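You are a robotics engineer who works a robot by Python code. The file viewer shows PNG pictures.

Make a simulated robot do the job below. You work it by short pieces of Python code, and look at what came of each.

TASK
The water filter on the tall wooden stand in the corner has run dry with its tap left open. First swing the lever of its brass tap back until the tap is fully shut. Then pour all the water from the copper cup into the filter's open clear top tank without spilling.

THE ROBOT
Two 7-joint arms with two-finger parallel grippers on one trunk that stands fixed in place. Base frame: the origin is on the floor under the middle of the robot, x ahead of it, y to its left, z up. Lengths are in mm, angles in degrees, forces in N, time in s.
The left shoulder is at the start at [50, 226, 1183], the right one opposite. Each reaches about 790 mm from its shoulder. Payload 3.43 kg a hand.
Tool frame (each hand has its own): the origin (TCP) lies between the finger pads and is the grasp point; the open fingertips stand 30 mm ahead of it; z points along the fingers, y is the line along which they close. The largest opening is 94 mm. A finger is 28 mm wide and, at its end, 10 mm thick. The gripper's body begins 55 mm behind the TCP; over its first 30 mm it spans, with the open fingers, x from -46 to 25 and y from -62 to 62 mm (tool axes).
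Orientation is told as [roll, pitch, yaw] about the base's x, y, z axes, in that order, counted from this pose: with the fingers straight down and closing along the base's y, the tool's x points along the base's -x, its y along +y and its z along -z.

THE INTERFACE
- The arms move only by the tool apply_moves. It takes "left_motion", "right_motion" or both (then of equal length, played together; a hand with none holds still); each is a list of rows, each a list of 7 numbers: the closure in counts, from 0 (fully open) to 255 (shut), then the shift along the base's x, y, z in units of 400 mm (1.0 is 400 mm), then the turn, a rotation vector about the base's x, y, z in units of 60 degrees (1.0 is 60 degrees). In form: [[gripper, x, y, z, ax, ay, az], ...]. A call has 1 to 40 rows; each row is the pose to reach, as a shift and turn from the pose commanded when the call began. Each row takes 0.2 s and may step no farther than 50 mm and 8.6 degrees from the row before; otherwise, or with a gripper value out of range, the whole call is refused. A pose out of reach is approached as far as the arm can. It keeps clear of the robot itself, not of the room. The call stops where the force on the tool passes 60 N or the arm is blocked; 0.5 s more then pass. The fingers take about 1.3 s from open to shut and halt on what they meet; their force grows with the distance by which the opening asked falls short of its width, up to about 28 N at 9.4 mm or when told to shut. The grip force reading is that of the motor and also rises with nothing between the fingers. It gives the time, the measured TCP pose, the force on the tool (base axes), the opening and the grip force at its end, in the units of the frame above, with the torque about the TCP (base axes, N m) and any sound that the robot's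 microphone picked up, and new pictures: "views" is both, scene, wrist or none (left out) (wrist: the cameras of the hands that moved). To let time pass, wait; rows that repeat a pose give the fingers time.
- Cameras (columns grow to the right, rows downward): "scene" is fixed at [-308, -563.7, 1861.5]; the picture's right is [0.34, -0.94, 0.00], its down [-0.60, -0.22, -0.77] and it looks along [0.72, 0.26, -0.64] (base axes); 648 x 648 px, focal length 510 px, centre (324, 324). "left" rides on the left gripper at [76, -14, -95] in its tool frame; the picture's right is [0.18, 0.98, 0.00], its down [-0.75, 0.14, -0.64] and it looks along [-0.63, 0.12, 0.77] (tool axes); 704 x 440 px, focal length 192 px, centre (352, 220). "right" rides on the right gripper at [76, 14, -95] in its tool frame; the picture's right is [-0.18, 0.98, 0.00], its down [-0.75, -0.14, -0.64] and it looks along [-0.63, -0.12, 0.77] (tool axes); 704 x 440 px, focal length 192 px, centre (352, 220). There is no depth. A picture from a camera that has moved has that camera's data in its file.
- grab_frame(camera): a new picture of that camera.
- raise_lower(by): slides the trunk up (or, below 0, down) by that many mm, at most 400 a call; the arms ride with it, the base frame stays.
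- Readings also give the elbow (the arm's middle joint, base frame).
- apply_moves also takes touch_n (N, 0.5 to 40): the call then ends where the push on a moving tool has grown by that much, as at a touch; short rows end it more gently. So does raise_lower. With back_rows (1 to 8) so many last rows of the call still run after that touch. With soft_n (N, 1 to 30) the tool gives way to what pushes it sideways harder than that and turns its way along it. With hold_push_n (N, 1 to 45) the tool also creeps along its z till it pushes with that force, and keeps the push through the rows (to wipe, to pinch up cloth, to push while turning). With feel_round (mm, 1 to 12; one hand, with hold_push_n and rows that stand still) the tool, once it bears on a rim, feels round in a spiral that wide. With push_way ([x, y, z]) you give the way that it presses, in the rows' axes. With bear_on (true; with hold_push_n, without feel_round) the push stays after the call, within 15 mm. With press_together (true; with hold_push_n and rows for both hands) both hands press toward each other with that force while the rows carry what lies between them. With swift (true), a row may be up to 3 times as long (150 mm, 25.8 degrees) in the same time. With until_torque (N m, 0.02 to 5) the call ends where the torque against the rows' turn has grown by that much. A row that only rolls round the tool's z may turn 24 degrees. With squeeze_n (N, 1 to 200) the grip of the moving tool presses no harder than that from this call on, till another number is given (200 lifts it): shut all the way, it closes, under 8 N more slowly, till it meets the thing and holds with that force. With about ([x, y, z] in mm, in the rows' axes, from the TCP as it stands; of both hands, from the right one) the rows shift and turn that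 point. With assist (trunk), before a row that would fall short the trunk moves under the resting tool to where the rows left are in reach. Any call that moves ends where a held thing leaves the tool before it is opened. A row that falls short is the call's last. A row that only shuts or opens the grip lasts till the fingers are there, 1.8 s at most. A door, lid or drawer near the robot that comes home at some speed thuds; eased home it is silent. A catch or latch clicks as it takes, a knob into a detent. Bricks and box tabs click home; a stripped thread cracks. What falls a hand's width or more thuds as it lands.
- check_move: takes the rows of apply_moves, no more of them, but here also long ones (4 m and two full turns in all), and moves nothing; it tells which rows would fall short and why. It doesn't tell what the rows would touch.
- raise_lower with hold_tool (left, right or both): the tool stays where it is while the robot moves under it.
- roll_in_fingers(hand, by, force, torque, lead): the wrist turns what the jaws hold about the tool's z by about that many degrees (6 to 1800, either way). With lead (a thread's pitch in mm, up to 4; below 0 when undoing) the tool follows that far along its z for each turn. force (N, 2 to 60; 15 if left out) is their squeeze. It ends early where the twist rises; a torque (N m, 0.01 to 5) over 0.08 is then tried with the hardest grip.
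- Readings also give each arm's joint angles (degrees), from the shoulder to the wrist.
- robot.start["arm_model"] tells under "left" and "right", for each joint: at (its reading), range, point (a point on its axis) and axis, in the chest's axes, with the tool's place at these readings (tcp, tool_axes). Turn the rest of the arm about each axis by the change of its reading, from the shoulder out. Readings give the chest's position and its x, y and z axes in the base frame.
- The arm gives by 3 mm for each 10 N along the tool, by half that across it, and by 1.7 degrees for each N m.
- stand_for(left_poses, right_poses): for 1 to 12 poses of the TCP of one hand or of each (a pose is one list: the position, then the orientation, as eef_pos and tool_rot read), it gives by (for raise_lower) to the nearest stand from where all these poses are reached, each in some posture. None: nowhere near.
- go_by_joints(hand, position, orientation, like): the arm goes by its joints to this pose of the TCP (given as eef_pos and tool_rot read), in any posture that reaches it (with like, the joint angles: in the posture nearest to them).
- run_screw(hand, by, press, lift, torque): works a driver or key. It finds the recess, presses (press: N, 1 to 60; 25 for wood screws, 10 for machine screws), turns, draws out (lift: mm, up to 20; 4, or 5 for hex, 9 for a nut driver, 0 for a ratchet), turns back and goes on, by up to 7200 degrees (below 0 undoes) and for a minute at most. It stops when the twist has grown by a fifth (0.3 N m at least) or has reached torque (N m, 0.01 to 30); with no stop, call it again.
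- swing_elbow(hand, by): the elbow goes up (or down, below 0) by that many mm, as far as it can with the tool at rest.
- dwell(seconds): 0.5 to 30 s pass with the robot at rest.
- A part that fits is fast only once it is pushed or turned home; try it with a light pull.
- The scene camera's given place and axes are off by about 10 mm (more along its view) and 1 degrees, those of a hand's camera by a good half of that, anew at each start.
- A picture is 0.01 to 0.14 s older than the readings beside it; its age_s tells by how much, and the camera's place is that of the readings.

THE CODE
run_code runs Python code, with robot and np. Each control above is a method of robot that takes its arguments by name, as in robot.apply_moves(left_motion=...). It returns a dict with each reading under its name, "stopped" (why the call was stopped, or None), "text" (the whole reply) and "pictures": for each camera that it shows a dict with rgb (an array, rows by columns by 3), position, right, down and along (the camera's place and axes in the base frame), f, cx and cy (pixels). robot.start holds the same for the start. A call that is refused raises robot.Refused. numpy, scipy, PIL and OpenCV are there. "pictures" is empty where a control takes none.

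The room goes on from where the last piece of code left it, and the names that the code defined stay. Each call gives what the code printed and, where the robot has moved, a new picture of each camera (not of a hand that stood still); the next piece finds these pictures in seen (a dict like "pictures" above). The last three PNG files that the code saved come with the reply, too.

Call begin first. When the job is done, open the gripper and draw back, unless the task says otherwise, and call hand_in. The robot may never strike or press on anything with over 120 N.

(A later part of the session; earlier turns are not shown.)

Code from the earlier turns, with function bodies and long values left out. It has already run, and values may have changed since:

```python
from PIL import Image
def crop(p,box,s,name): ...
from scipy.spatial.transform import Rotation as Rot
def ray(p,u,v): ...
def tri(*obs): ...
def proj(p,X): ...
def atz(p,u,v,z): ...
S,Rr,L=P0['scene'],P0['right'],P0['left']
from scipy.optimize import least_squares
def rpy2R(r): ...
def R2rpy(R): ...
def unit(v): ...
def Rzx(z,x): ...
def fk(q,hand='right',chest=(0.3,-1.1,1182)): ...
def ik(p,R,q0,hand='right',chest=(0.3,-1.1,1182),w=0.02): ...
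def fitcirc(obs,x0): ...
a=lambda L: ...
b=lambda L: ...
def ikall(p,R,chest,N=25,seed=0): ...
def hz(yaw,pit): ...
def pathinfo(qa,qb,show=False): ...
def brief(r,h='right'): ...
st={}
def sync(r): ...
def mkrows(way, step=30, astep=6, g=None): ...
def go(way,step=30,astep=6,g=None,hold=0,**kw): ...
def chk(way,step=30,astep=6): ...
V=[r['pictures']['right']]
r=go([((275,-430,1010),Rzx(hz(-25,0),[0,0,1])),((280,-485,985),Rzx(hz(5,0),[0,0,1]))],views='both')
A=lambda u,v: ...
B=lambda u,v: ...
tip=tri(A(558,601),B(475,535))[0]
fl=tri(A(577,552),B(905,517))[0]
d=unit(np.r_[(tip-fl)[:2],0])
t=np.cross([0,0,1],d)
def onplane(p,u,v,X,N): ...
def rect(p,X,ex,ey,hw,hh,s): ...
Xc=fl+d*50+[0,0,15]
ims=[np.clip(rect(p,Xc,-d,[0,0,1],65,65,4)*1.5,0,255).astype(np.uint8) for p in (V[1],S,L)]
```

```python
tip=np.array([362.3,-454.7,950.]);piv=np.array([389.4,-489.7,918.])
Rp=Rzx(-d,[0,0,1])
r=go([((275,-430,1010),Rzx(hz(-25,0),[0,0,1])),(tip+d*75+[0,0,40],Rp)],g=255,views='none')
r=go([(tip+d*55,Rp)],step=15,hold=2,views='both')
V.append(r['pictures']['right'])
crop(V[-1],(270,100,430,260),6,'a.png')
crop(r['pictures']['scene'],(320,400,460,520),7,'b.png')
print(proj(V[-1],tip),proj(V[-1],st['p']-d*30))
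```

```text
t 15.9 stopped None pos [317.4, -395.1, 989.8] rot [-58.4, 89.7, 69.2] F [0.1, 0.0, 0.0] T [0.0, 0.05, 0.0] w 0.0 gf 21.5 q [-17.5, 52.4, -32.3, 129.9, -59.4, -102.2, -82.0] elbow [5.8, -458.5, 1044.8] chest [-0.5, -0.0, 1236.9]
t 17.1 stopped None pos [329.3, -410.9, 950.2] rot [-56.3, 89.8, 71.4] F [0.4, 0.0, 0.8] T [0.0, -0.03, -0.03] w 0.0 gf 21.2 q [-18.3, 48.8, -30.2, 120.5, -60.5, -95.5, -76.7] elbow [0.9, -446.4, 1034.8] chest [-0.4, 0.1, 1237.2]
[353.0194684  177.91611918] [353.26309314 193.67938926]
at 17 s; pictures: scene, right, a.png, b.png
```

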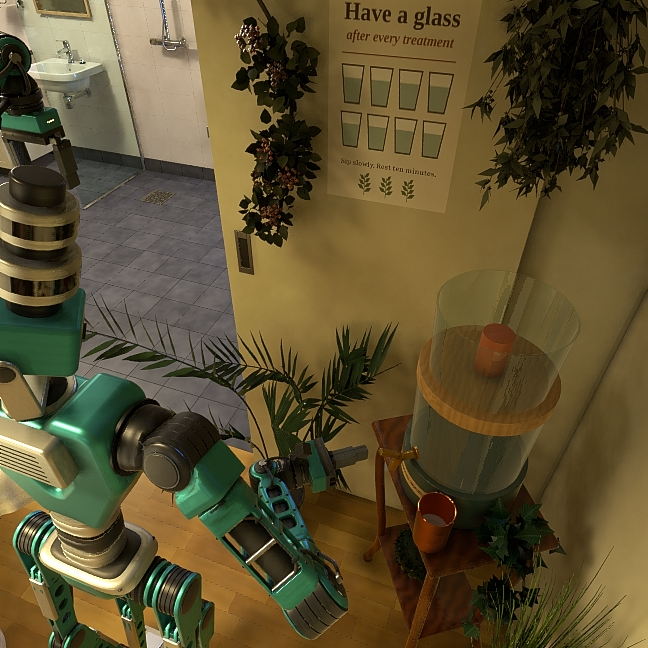

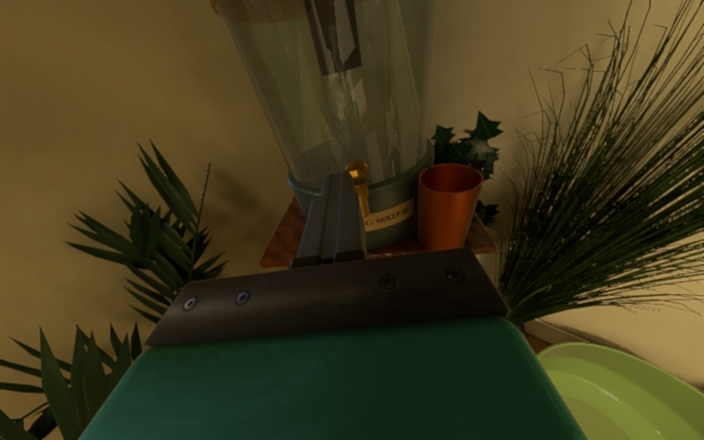

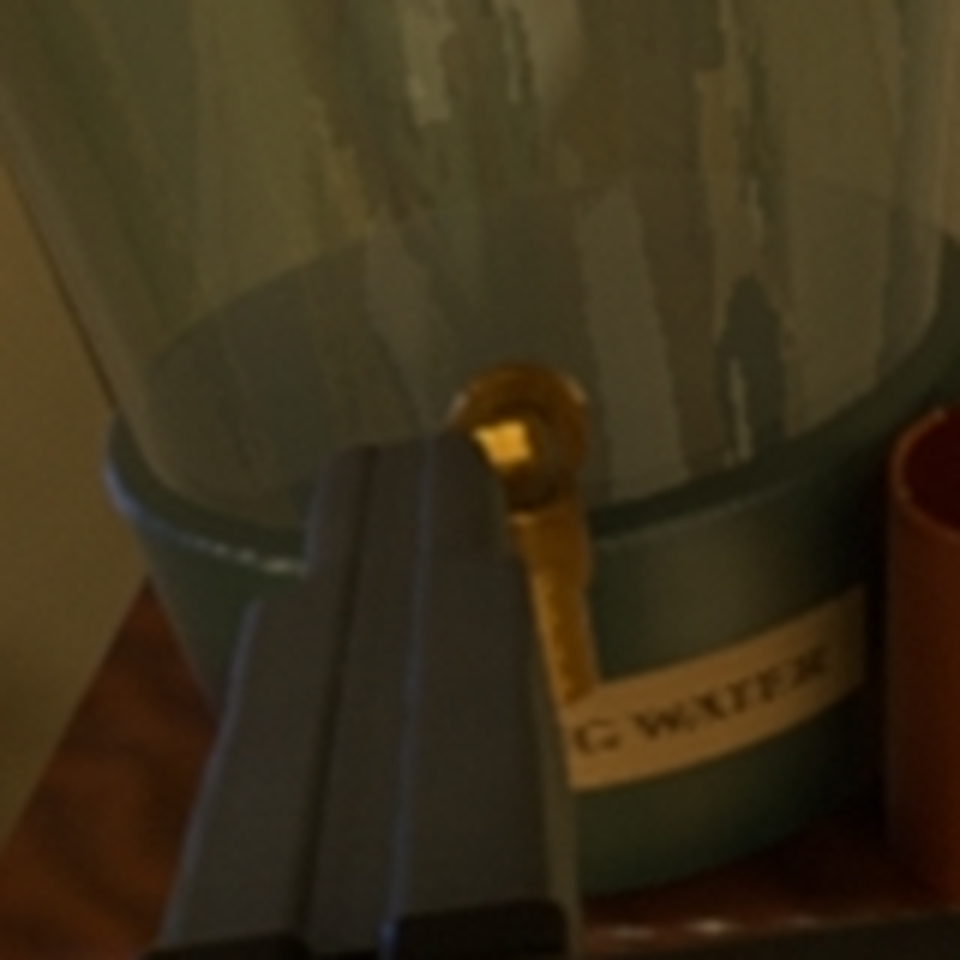

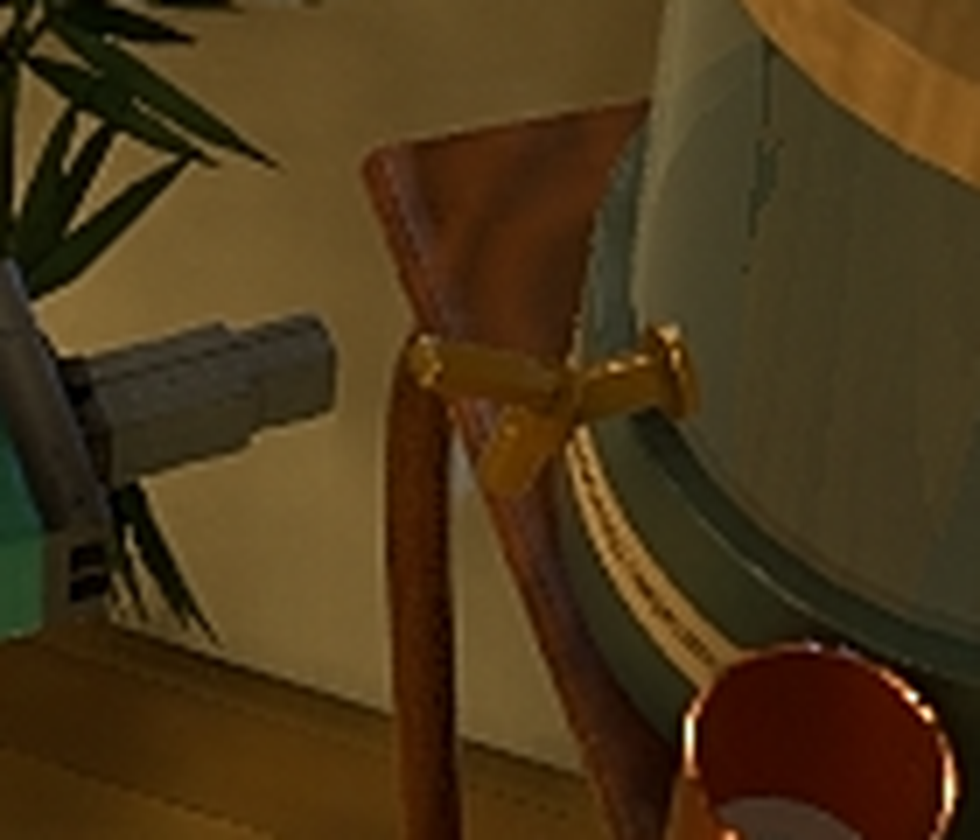

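```python
def br(p,g=1.6): return np.clip(255*(p['rgb']/255.)**(1/g),0,255).astype(np.uint8)
crop(br(V[2]),(240,90,540,290),5,'a.png')
crop(br(V[0]),(240,110,540,310),5,'b.png')
crop(br(V[1]),(300,130,600,330),5,'c.png')
```

```text
at 17 s; pictures: a.png, b.png, c.png
```

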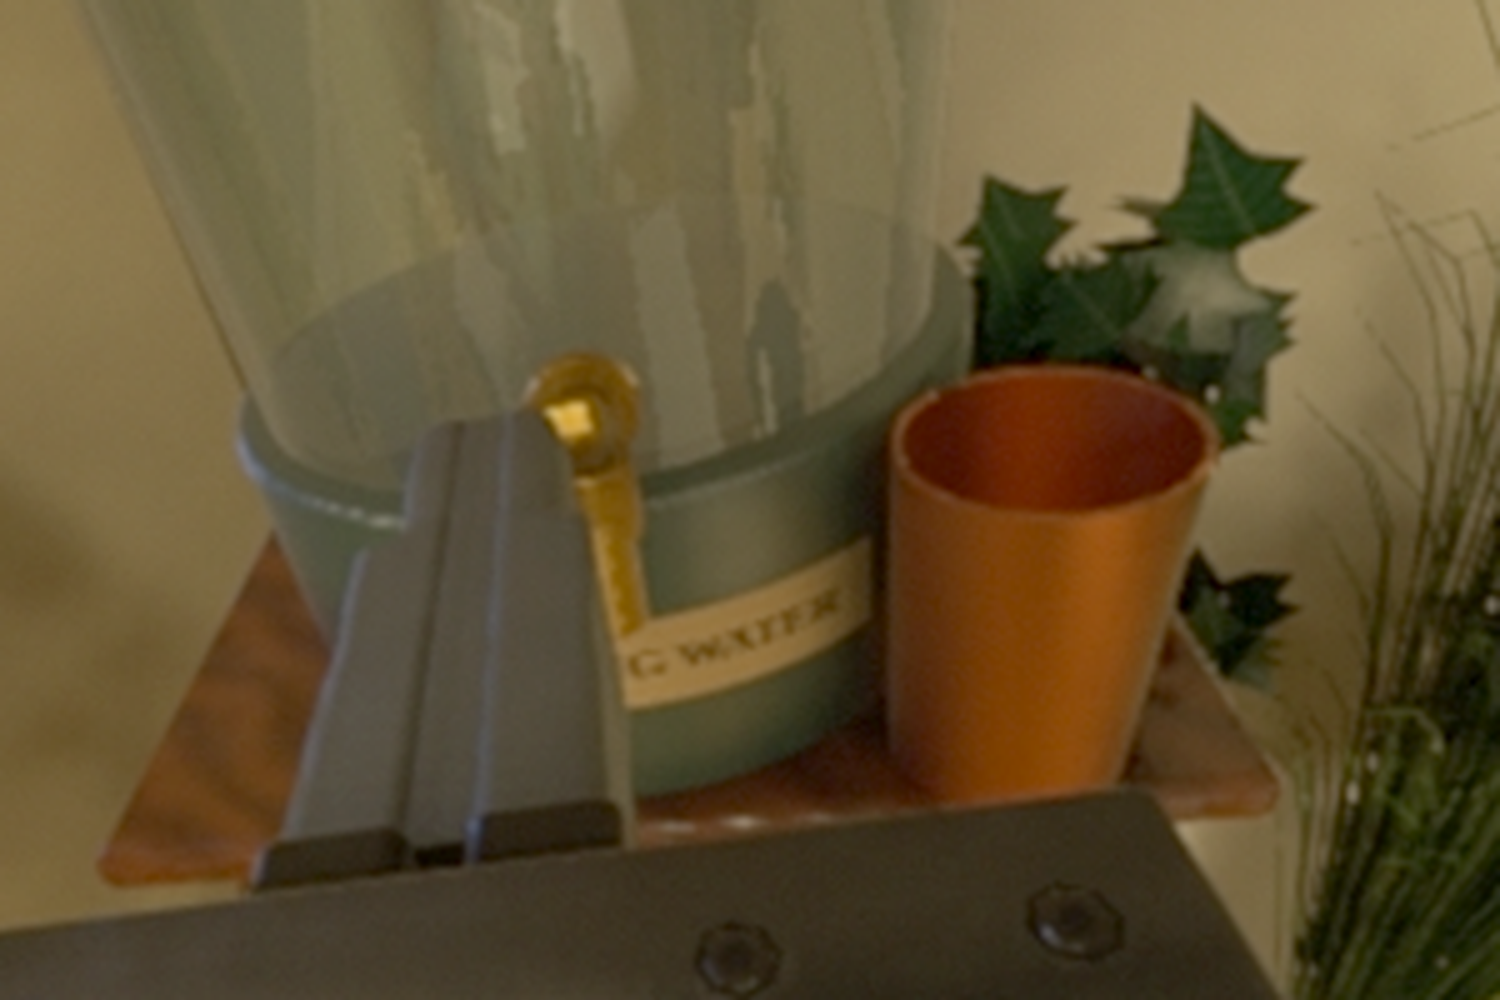

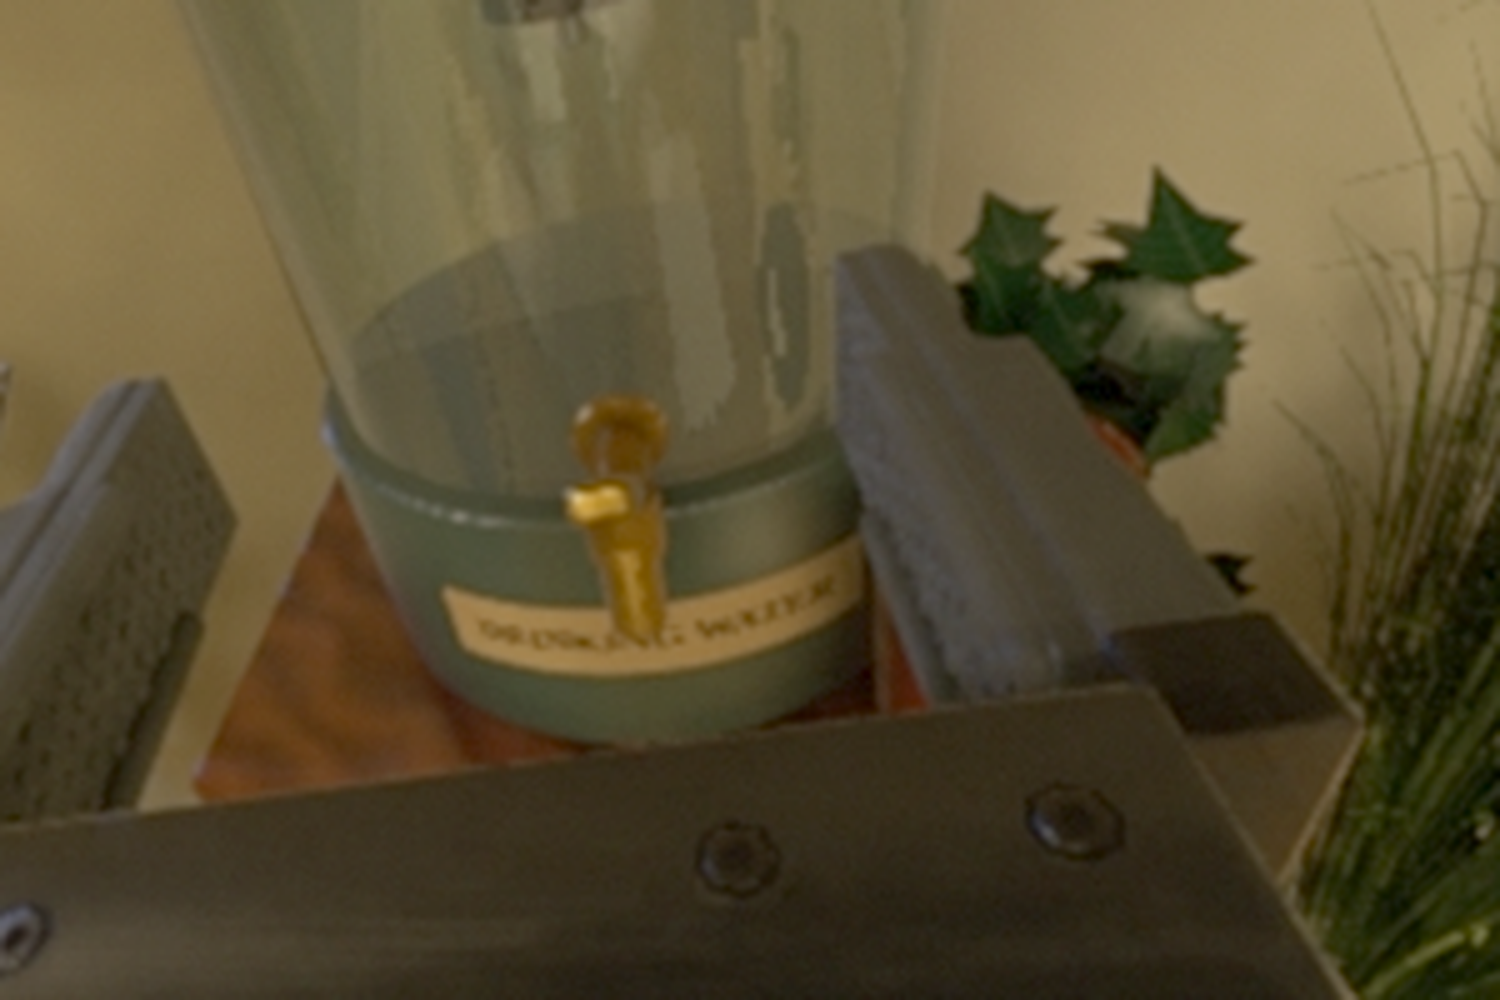

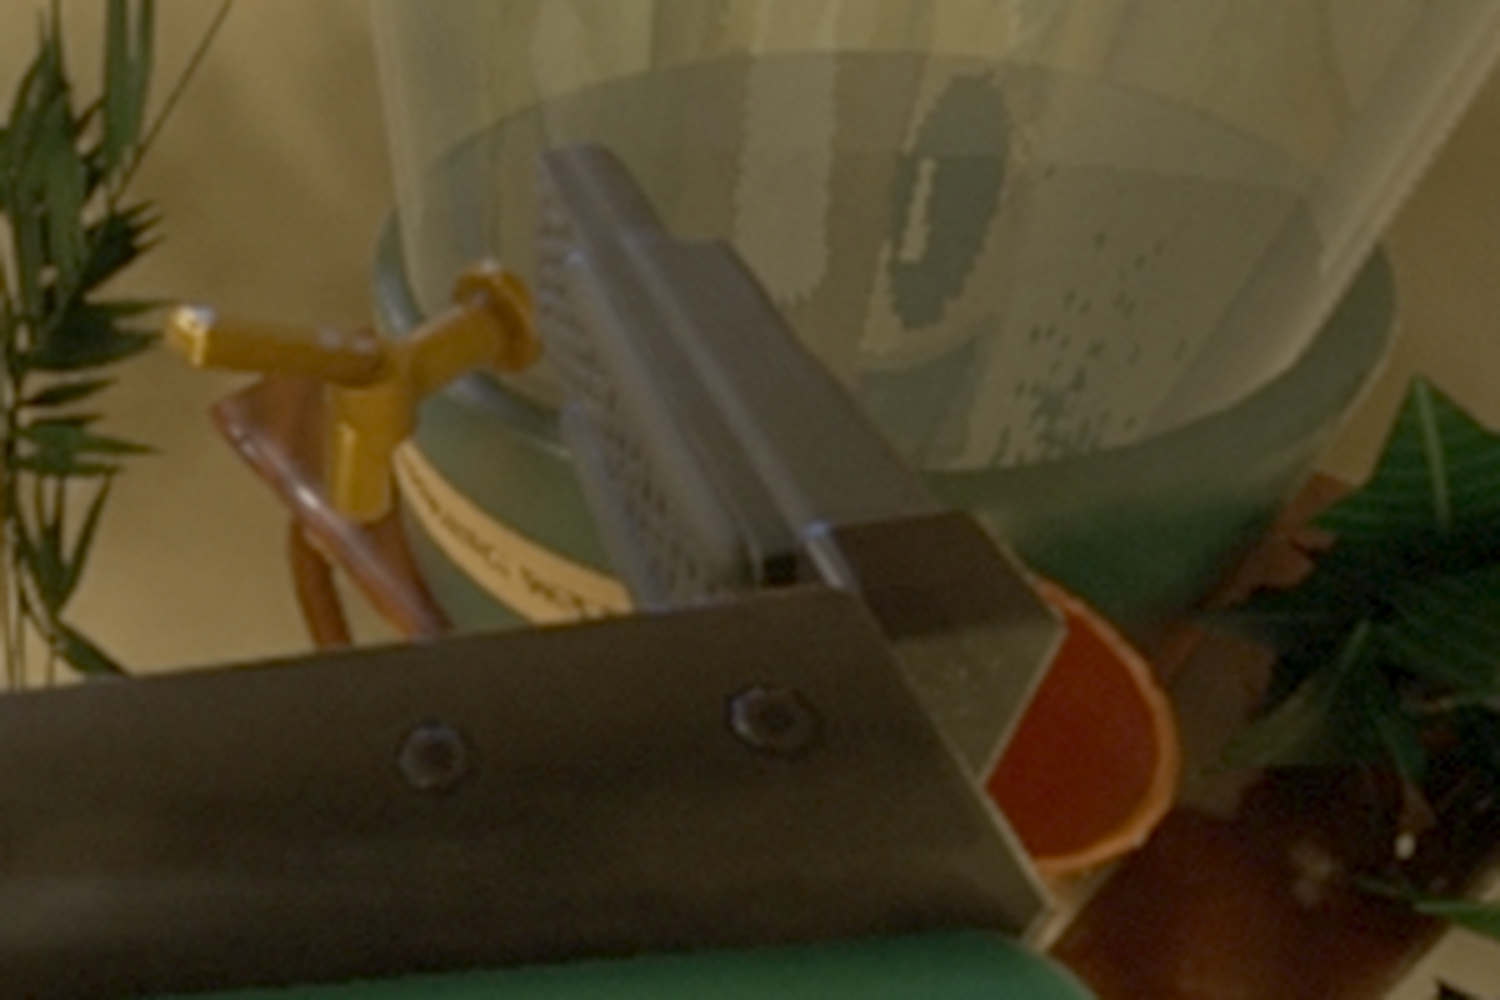

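```python
def camR(p): 
    M=np.column_stack([p['right'],p['down'],p['along']]);U,_,Vt=np.linalg.svd(M);return U@Vt
def corr(p,x):
    M=camR(p);q=dict(p);q['position']=np.array(p['position'])+M@x[:3]
    M2=M@Rot.from_rotvec(np.radians(x[3:6])).as_matrix();q['right'],q['down'],q['along']=M2.T;return q
Rt=rpy2R(st['r']['right_tool_rot']);pt=np.array(st['r']['right_eef_pos'])
TCAM=dict(V[2]);TCAM['position']=Rt.T@(V[2]['position']-pt)
for k in('right','down','along'):TCAM[k]=Rt.T@V[2][k]
print({k:np.round(TCAM[k],3) for k in('position','right','down','along')})
a2=lambda u,v:('r',V[2],240+u/5,90+v/5)
a0=lambda u,v:('r',V[0],240+u/5,110+v/5)
a1=lambda u,v:('r',V[1],300+u/5,130+v/5)
rr=lambda u,v:('r',Rr,100+u/4,40+v/4)
ss=lambda u,v:('s',S,350+u/3,250+v/3)
s7=lambda u,v:('s',S,320+u/7,400+v/7)
ll=lambda u,v:('l',L,u/5,v/5)
PTS={'tip':[a2(563,418),a0(596,501),a1(190,332),rr(615,272),s7(424,360),ll(32,38)],
'fl':[a2(583,405),a0(620,438),a1(497,318),rr(592,360),s7(676,370),ll(97,188)],
'spout':[a0(639,622),a1(362,508),s7(506,483),ll(238,125)],
'cfar':[a2(98,866),a0(194,783),a1(210,410),rr(868,470),s7(364,160),ll(838,595)],
'cnear':[a2(1278,782),rr(440,85),ss(243,975)],
'leaf1':[a2(1197,102),a0(1157,167)],
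'leaf2':[a2(988,174),a0(988,190),a1(1420,375)],
'lab':[a0(442,585),rr(720,412),ll(457,395)],
'palm':[('r',V[2],209.5,164),('r',V[0],240.7,183),('r',V[1],346,130),('s',S,401,363.5),rr(815,633)],
}
PTS.pop('palm')
KN=[((14,-47,30),272.4,185.6),((-14,-47,30),287.4,214),((14,47,30),407.6,161.6),((14,0,30),337,173.4)]
KS=[(pt+Rt@np.array([14,0,30]),320+323/7,400+322/7)]
def ba(PTS,extra=None):
    names=list(PTS);X0=np.concatenate([tri(*[o[1:] for o in PTS[k]])[0] for k in names])
    def f(x):
        c={'r':x[0:6],'s':x[6:12],'l':x[12:18]};o=[]
        for i,k in enumerate(names):
            X=x[18+3*i:21+3*i]
            for cam,p,u,v in PTS[k]: o+=list((proj(corr(p,c[cam]),X)-[u,v])*(0.5 if cam=='l' else 1))
        for X,u,v in KN:o+=list(proj(corr(TCAM,c['r']),X)-[u,v])
        for X,u,v in KS:o+=list(proj(corr(S,c['s']),X)-[u,v])
        o+=list(c['r']/[6,6,6,.6,.6,.6])+list(c['l']/[6,6,6,.6,.6,.6])+list(c['s']/[10,10,15,1,1,1])
        return np.array(o)
    s=least_squares(f,np.r_[np.zeros(18),X0])
    return s,{k:s.x[18+3*i:21+3*i] for i,k in enumerate(names)}
s,XP=ba(PTS);print(s.x[:18].reshape(3,6).round(2));print(s.fun.round(1));print({k:v.round(1) for k,v in XP.items()})
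CR,CS=s.x[:6],s.x[6:12]
```

```text
{'position': array([ 76.659,  14.115, -94.266]), 'right': array([-0.187,  0.982, -0.002]), 'down': array([-0.753, -0.145, -0.642]), 'along': array([-0.631, -0.119,  0.767])}
[[ 8.030e+00  2.100e-01  4.160e+00 -4.100e-01  1.200e-01 -7.000e-02]
 [ 4.620e+00  6.820e+00  1.283e+01 -1.100e-01 -0.000e+00 -1.160e+00]
 [ 1.800e-01  2.700e-01  2.480e+00 -1.000e-02  2.500e-01 -6.000e-02]]
[-0.3  0.4  0.6 -0.9  0.  -0.3  0.8 -1.1  0.2  0.   0.4  0.3  0.3  0.8
 -0.4 -0.7  0.5 -0.4 -0.2 -0.  -1.1  0.1 -0.3  0.4  0.2  0.5  0.2 -0.2
 -0.1 -0.3 -0.2 -0.   0.6  0.2 -0.2 -0.2  0.2 -0.8  1.2 -0.5  0.1 -0.2
  0.1 -0.6 -0.9  0.3 -0.9 -1.4  0.3 -0.4  0.4  0.2 -0.5 -0.3  3.5  1.3
 -0.4  7.1  0.5 -4.7 -0.8  0.8 -1.7  0.6 -0.  -0.4  0.1 -0.5  0.6  1.1
 -1.5  0.  -0.5  0.5  0.6  0.9  1.3  0.   0.7 -0.7  0.2 -0.1  0.   0.
  0.4 -0.   0.4 -0.1  0.5  0.7  0.9 -0.1 -0.  -1.2]
{'tip': array([ 359.8, -463.4,  946.8]), 'fl': array([ 414.2, -531.7,  905. ]), 'spout': array([ 381.2, -490.9,  869.4]), 'cfar': array([ 586.5, -393.4,  750.1]), 'cnear': array([ 239. , -625.2,  752.4]), 'leaf1': array([ 319. , -743. ,  918.6]), 'leaf2': array([ 363.9, -702.5,  908. ]), 'lab': array([ 484.7, -490.2,  837.9])}
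at 17 s; pictures: none, as the robot has not moved
```

```python
PTS.pop('lab')
s,XP=ba(PTS);print(s.x[:18].reshape(3,6).round(2));print(np.abs(s.fun).max());print({k:v.round(1) for k,v in XP.items()})
CR,CS=s.x[:6],s.x[6:12]
cr=lambda p:corr(p,CR)
Sc=corr(S,CS)
tip=XP['tip'];fl=XP['fl']
d=unit(np.r_[(tip-fl)[:2],0]);t=np.cross([0,0,1],d);print(d)
e=XP['cfar']-XP['cnear'];print('edge normal',unit([-e[1],e[0],0]))
piv=onplane(cr(V[1]),270+725/7,120+572/7,fl,t);print(piv,(tip-piv)@d,(tip-piv)[2])
Rp=Rzx(-d,[0,0,1])
r=go([(tip+d*45,Rp)],step=10,hold=2,views='both')
crop(br(r['pictures']['right']),(290,130,390,230),8,'a.png')
crop(br(r['pictures']['scene']),(340,420,440,500),9,'b.png')
```

```text
[[ 7.73  0.41  4.23 -0.32  0.22 -0.05]
 [ 4.27  7.11 14.41 -0.11  0.05 -1.08]
 [ 0.25  0.33  2.4  -0.03  0.24 -0.07]]
7.117480017569676
{'tip': array([ 359.8, -463.4,  946.9]), 'fl': array([ 414.1, -531.8,  905.1]), 'spout': array([ 381.2, -491. ,  869.6]), 'cfar': array([ 586.5, -393.9,  750.2]), 'cnear': array([ 238.8, -624.6,  753.1]), 'leaf1': array([ 318.6, -743.7,  918.9]), 'leaf2': array([ 363.3, -702.4,  908.4])}
[-0.62188391  0.78310945  0.        ]
edge normal [-0.5527152   0.83337021  0.        ]
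[ 386.98140879 -497.65612798  915.27287761] 43.69749547796778 31.593101059252376
t 18.0 stopped None pos [333.2, -428.5, 946.6] rot [-50.1, 89.7, 78.0] F [0.7, -0.4, 0.4] T [0.01, 0.01, 0.01] w 0.0 gf 20.8 q [-19.3, 51.0, -28.4, 119.1, -58.5, -93.3, -74.0] elbow [0.2, -455.8, 1041.4] chest [-0.4, 0.1, 1237.2]
at 18 s; pictures: scene, right, a.png, b.png
```

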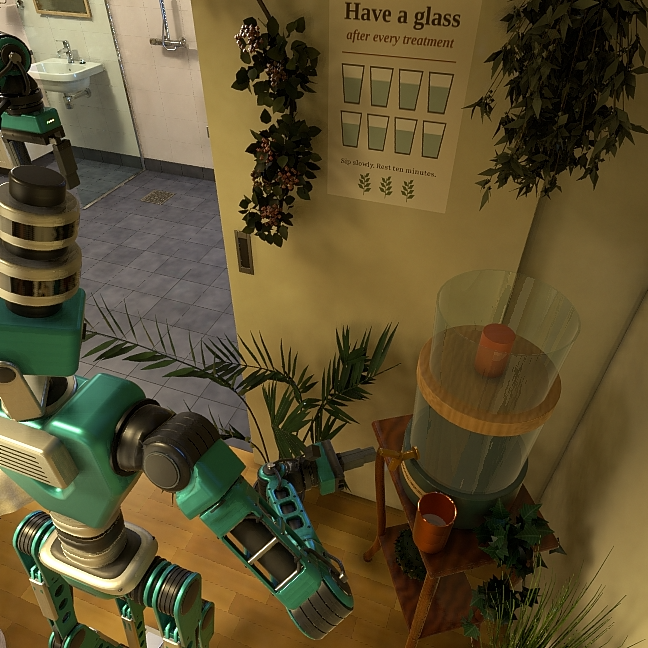

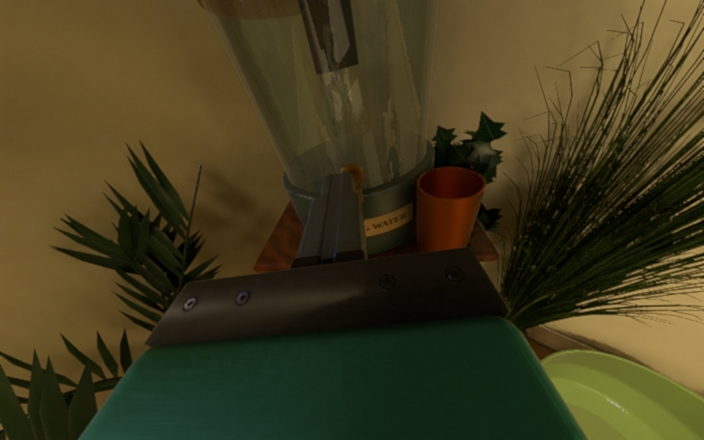

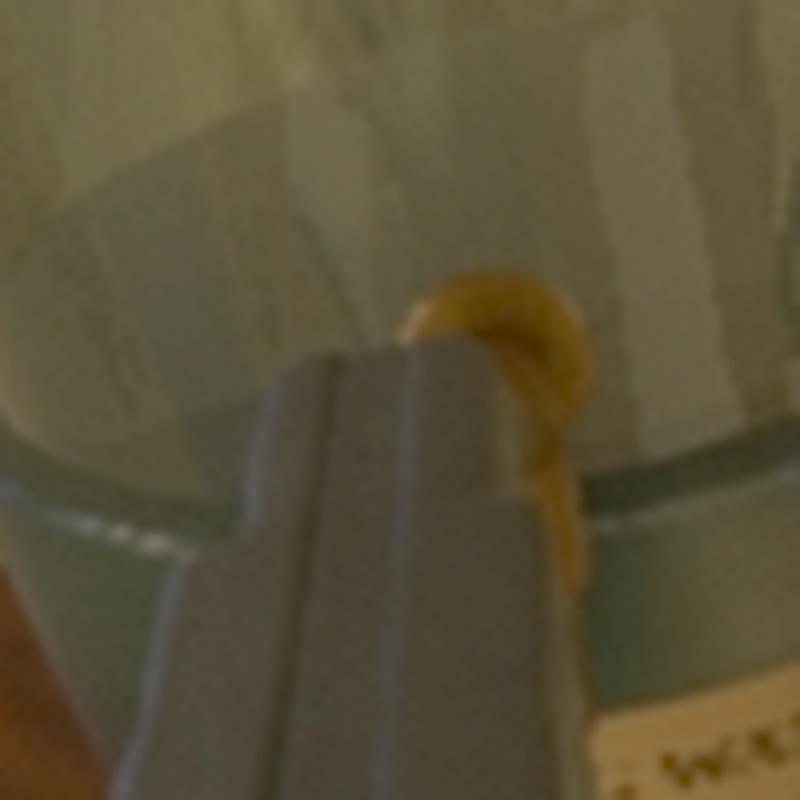

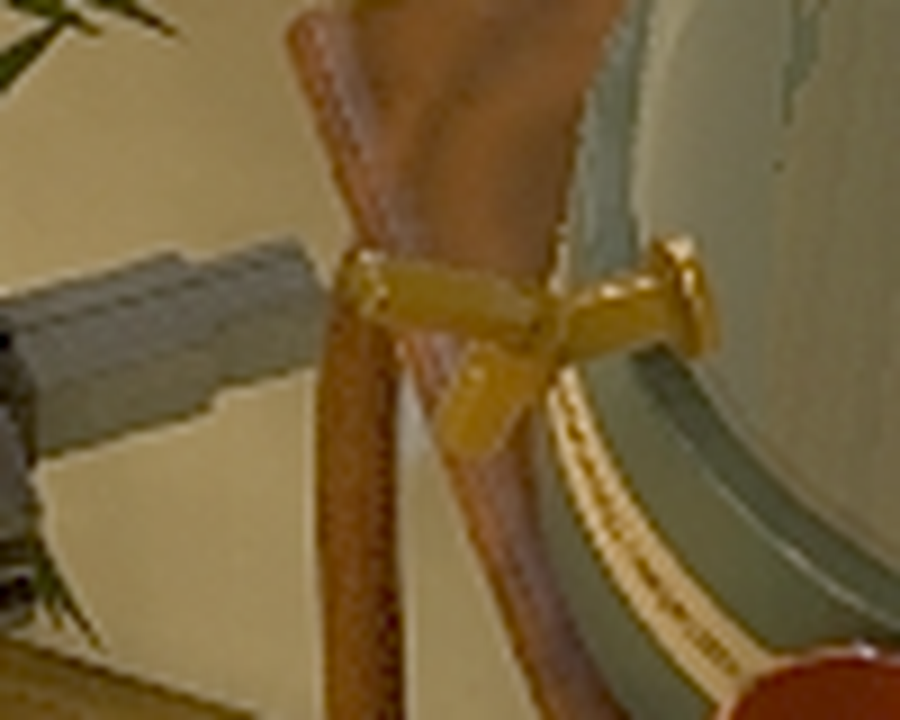

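```python
Lv=54
def arc(th):
    a=np.radians(th);return piv+d*(Lv*np.sin(a)+3+30)+np.array([0,0,Lv*np.cos(a)-(54-th)/54*10])
r=go([(arc(th),Rp) for th in (54,49,44,39,34,29,24)],step=4,hold=2,touch_n=6,views='both')
crop(br(r['pictures']['right']),(290,130,390,230),8,'a.png')
crop(br(r['pictures']['scene']),(340,420,440,500),9,'b.png')
```

```text
NOTE err 22.6
time: 20.1
left_eef_pos: [382.0, 226.1, 1465.8]
left_tool_rot: [0.0, 0.0, 0.0]
left_wrist_force: [-0.5, -0.1, 0.7]
left_torque: [0.0, -0.04, 0.02]
left_width: 94.0
left_gripper_force: 0.0
left_joint angles: [165.2, 19.9, -142.1, 62.0, -27.4, 115.3, -157.2]
left_elbow: [139.4, 317.2, 1513.9]
right_eef_pos: [340.4, -438.1, 949.9]
right_tool_rot: [-57.8, 89.8, 70.3]
right_wrist_force: [0.2, 0.1, 0.3]
right_torque: [-0.03, 0.01, -0.02]
right_width: 0.0
right_gripper_force: 21.1
right_joint angles: [-18.8, 52.0, -27.0, 118.2, -56.6, -91.9, -73.7]
right_elbow: [7.3, -460.3, 1048.3]
right joints allow a turn about the tool's z of: [260.0, -110.0]
trunk travel left (down, up): [-265.0, 2.0]
chest position: [-0.6, 0.3, 1237.2]
chest axes: [[1.0, 0.0, 0.0002], [0.0, 1.0, -0.0003], [-0.0002, 0.0003, 1.0]]
stopped in row 8 (right hand): the force on the tool changed by as much as was asked; the commanded pose now lies on the row's line, as far along as the tool got
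at 20 s; pictures: scene, right, a.png, b.png
```

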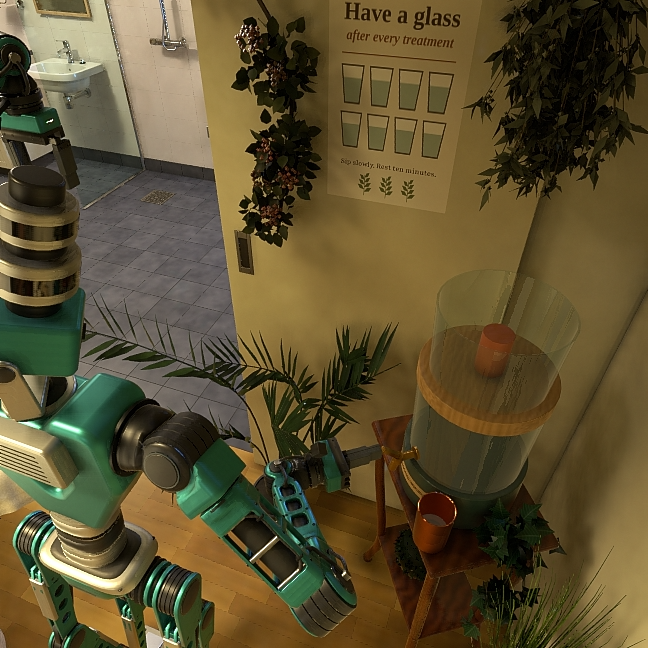

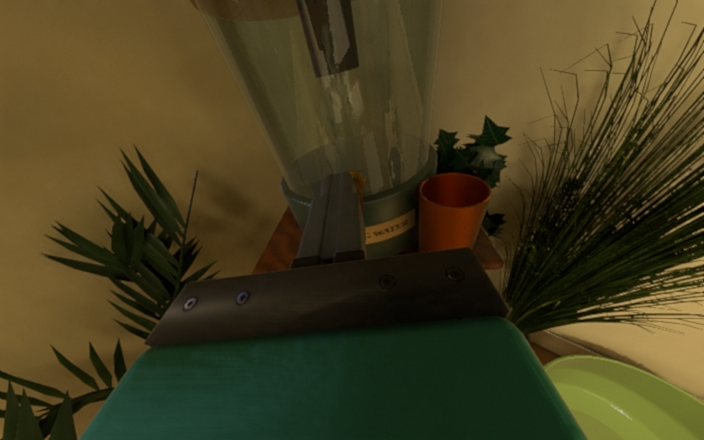

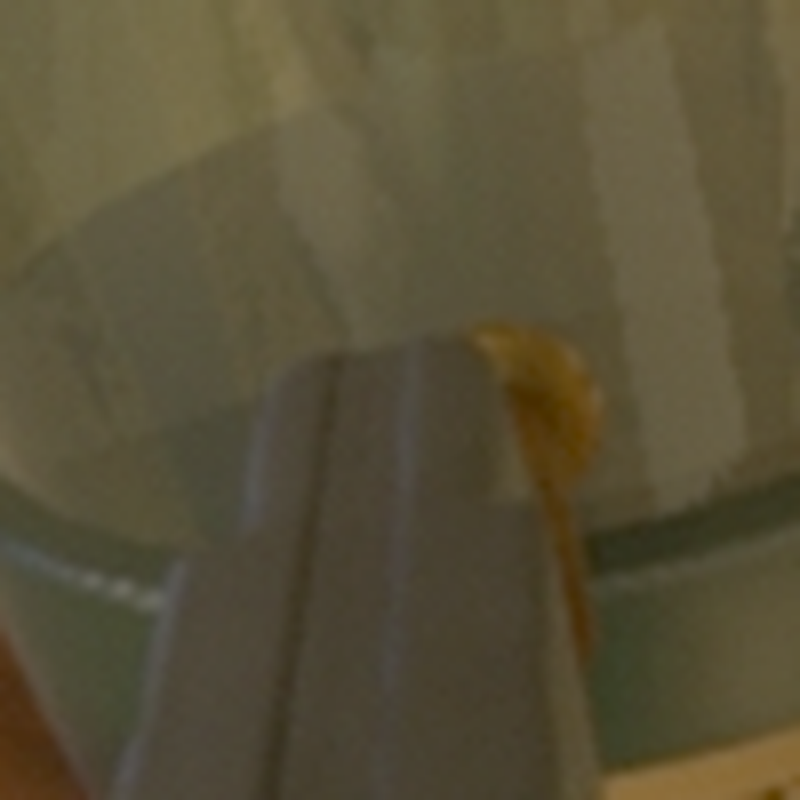

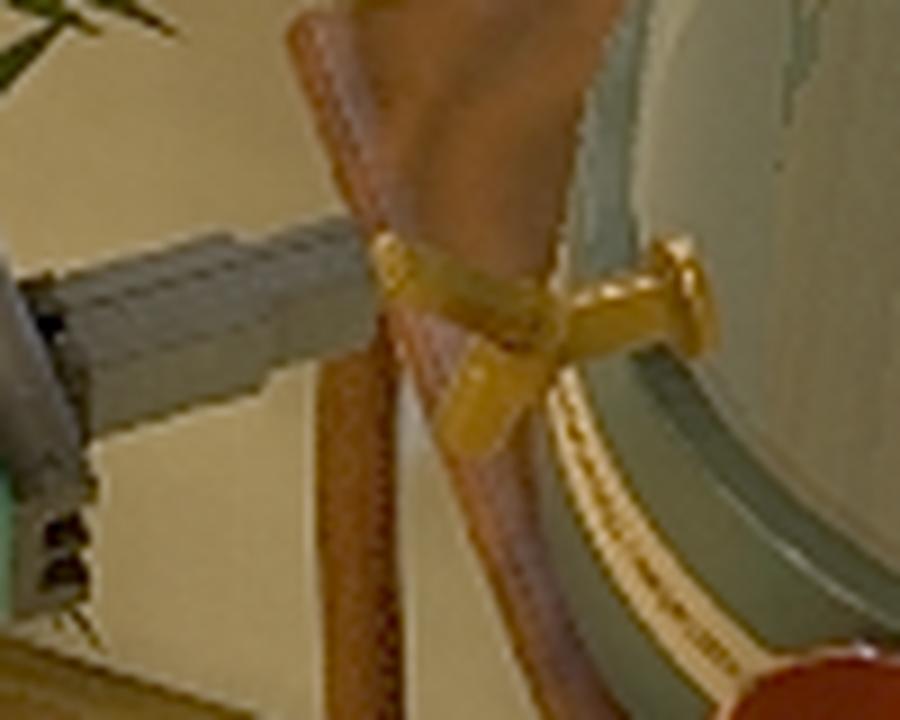

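```python
r=go([(arc(th),Rp) for th in (46,41,36,31,26,21)],step=4,hold=2,touch_n=12,views='both')
crop(br(r['pictures']['right']),(290,130,390,230),8,'a.png')
crop(br(r['pictures']['scene']),(340,420,440,500),9,'b.png')
```

```text
t 23.1 stopped None pos [355.0, -456.3, 959.7] rot [-55.0, 89.6, 73.7] F [-0.8, 1.0, 0.3] T [-0.02, -0.02, 0.0] w 0.0 gf 21.3 q [-18.3, 54.8, -24.3, 117.4, -53.0, -89.2, -73.2] elbow [11.3, -469.6, 1057.8] chest [-0.4, 0.2, 1237.2]
at 23 s; pictures: scene, right, a.png, b.png
```

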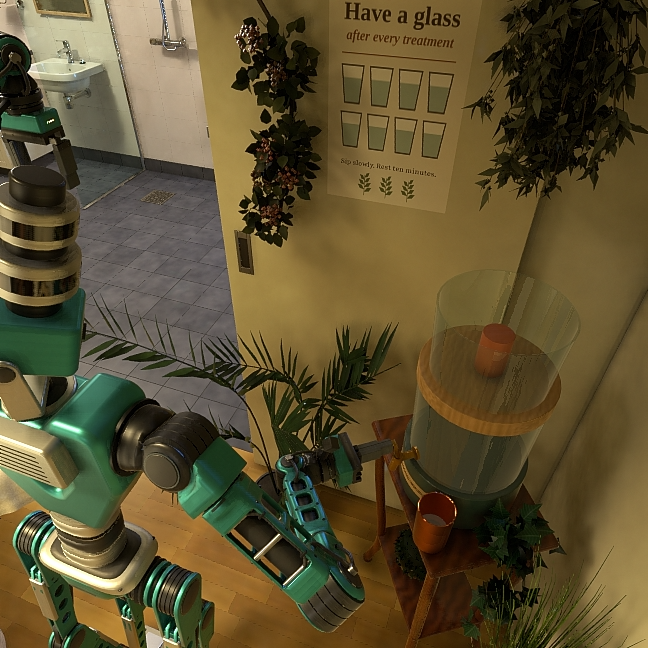

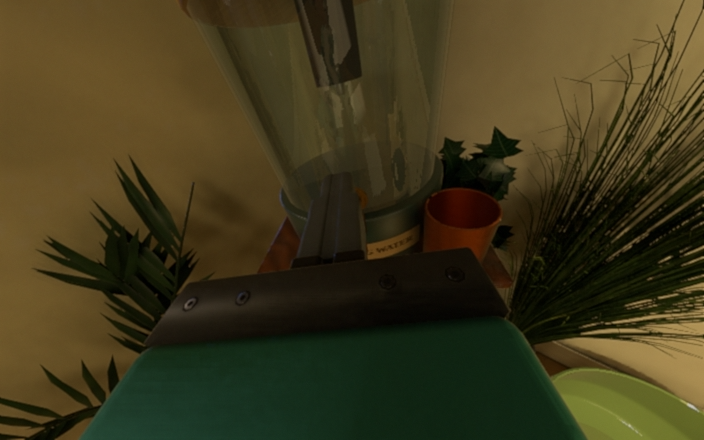

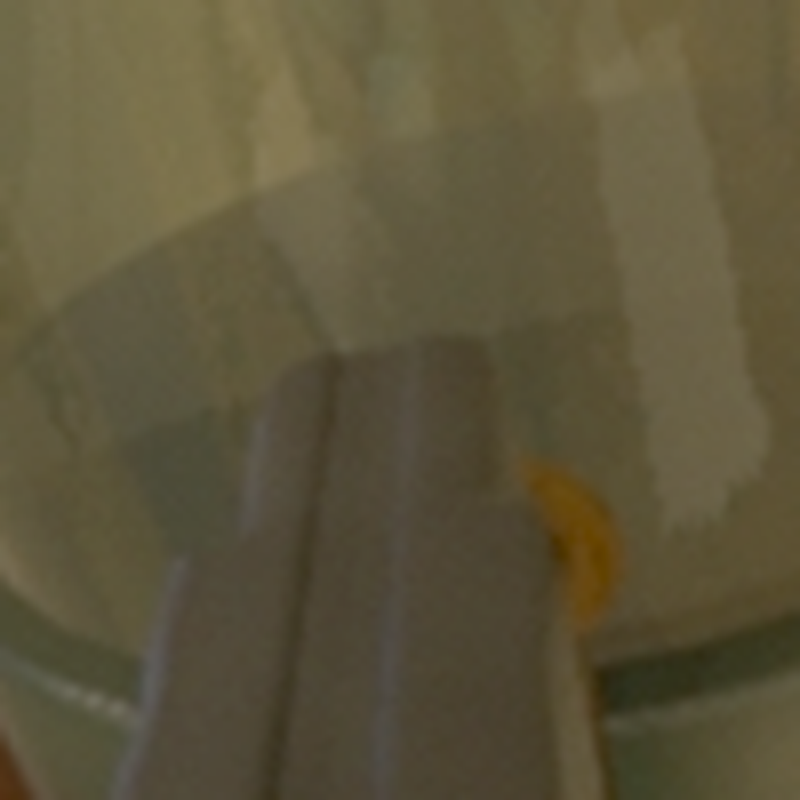

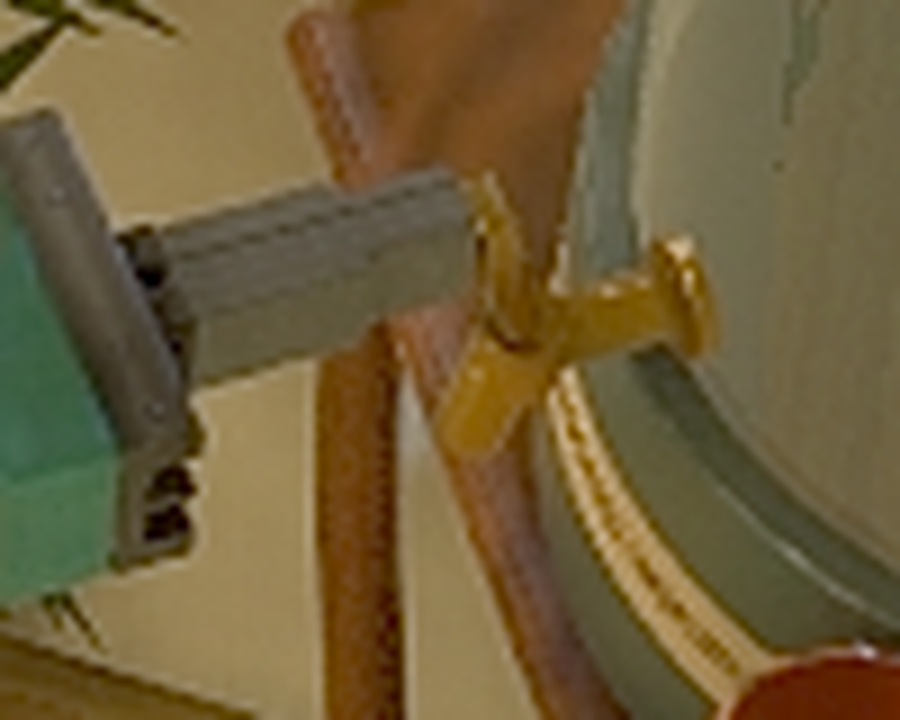

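```python
def pl(off,z=961): 
    p=piv+d*(off+30);p[2]=z;return p
r=go([(pl(12),Rp),(pl(-6),Rp)],step=2,hold=2,touch_n=12,views='both')
print('offset',(np.array(r['right_eef_pos'])-piv)@d-30)
crop(br(r['pictures']['right']),(290,130,390,230),8,'a.png')
crop(br(r['pictures']['scene']),(340,420,440,500),9,'b.png')
```

```text
NOTE err 10.9
time: 26.3
left_eef_pos: [382.0, 226.2, 1465.7]
left_tool_rot: [0.0, 0.0, 0.0]
left_wrist_force: [0.6, 0.3, -0.4]
left_torque: [0.03, -0.03, 0.02]
left_width: 94.0
left_gripper_force: 0.0
left_joint angles: [165.2, 19.8, -142.1, 62.0, -27.4, 115.3, -157.2]
left_elbow: [139.4, 317.2, 1513.9]
right_eef_pos: [365.6, -470.1, 960.7]
right_tool_rot: [-53.2, 89.8, 75.3]
right_wrist_force: [0.6, 0.3, 1.3]
right_torque: [-0.02, 0.0, -0.01]
right_width: 0.0
right_gripper_force: 21.3
right_joint angles: [-17.2, 55.6, -23.2, 115.4, -51.2, -87.0, -72.7]
right_elbow: [10.9, -471.1, 1060.9]
right joints allow a turn about the tool's z of: [270.0, -110.0]
trunk travel left (down, up): [-265.0, 2.0]
chest position: [-0.7, 0.4, 1237.2]
chest axes: [[1.0, 0.0, 0.0003], [0.0, 1.0, -0.0004], [-0.0003, 0.0004, 1.0]]
stopped in row 13 (right hand): the force on the tool changed by as much as was asked; the commanded pose now lies on the row's line, as far along as the tool got
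offset 4.87621817843646
at 26 s; pictures: scene, right, a.png, b.png
```

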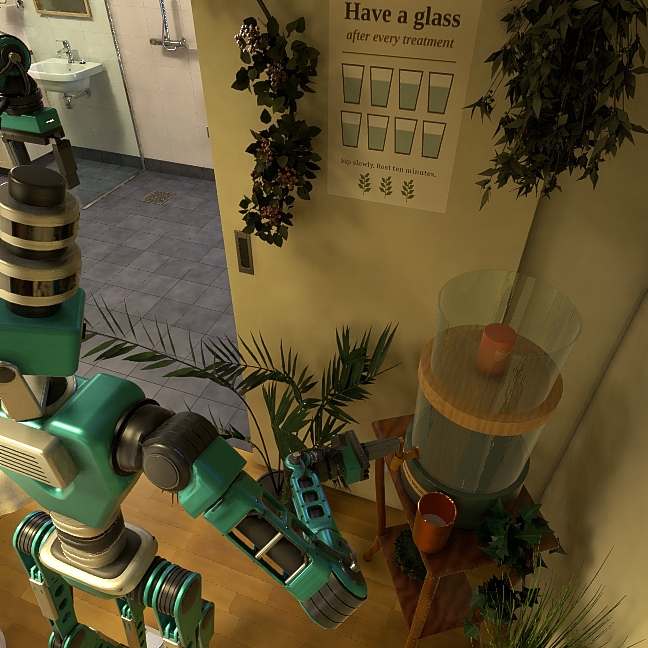

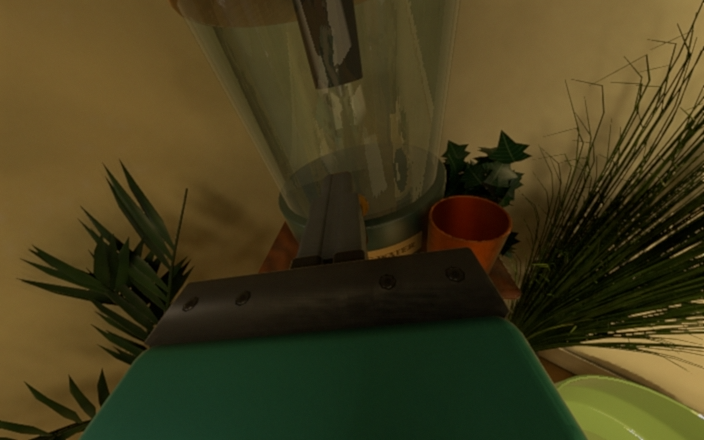

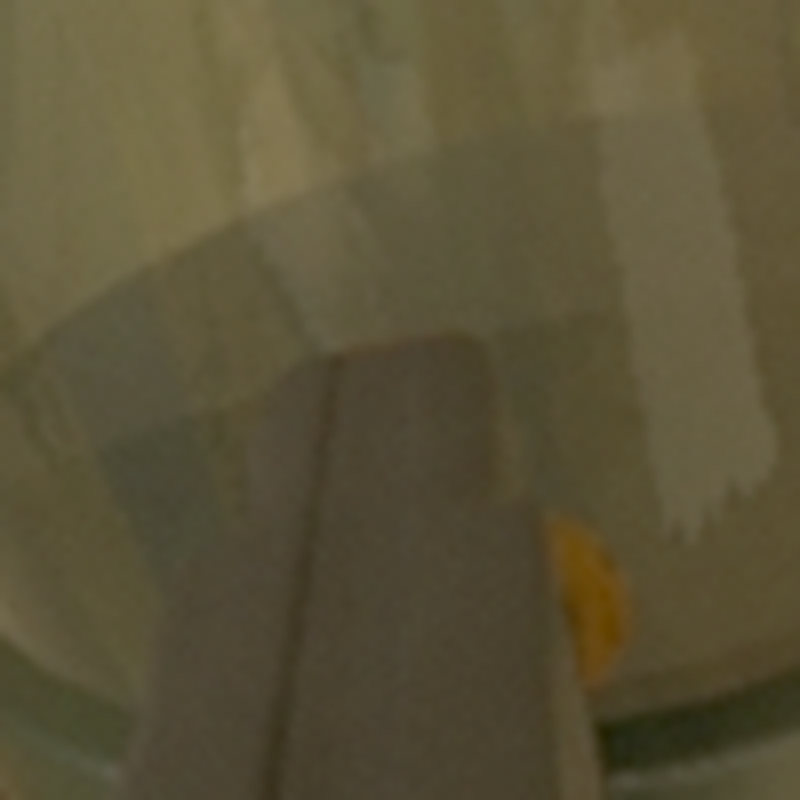

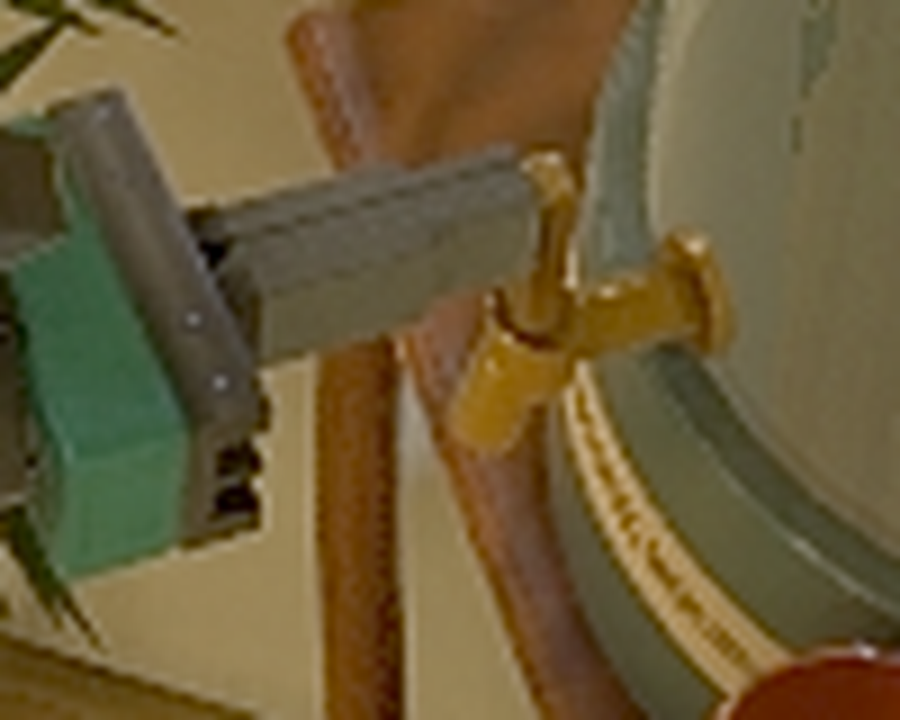

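```python
r=go([(pl(40),Rp),(pl(70,990),Rp)],step=15,views='none')
r=go([((275,-440,1000),Rzx(hz(-25,0),[0,0,1])),((300,-495,975),Rzx(hz(5,0),[0,0,1]))],g=0,hold=2,views='both')
V.append(r['pictures']['right'])
crop(br(V[-1]),(290,110,430,250),7,'a.png')
```

```text
t 27.9 stopped None pos [324.9, -419.0, 989.8] rot [-168.6, 89.7, -40.0] F [-0.8, 0.2, 0.7] T [0.02, 0.0, -0.03] w 0.0 gf 20.7 q [-21.8, 54.2, -25.6, 128.3, -57.1, -96.7, -79.5] elbow [-0.8, -465.4, 1062.2] chest [-0.4, 0.2, 1237.2]
t 30.5 stopped None pos [298.6, -496.0, 976.2] rot [-168.5, 89.9, 17.0] F [0.6, 0.3, 0.4] T [0.02, 0.02, 0.02] w 93.8 gf 0.1 q [-44.6, 104.5, -42.9, 105.7, -84.7, -89.1, -5.6] elbow [104.3, -523.9, 1269.4] chest [1.5, -0.3, 1235.0]
at 30 s; pictures: scene, right, a.png
```

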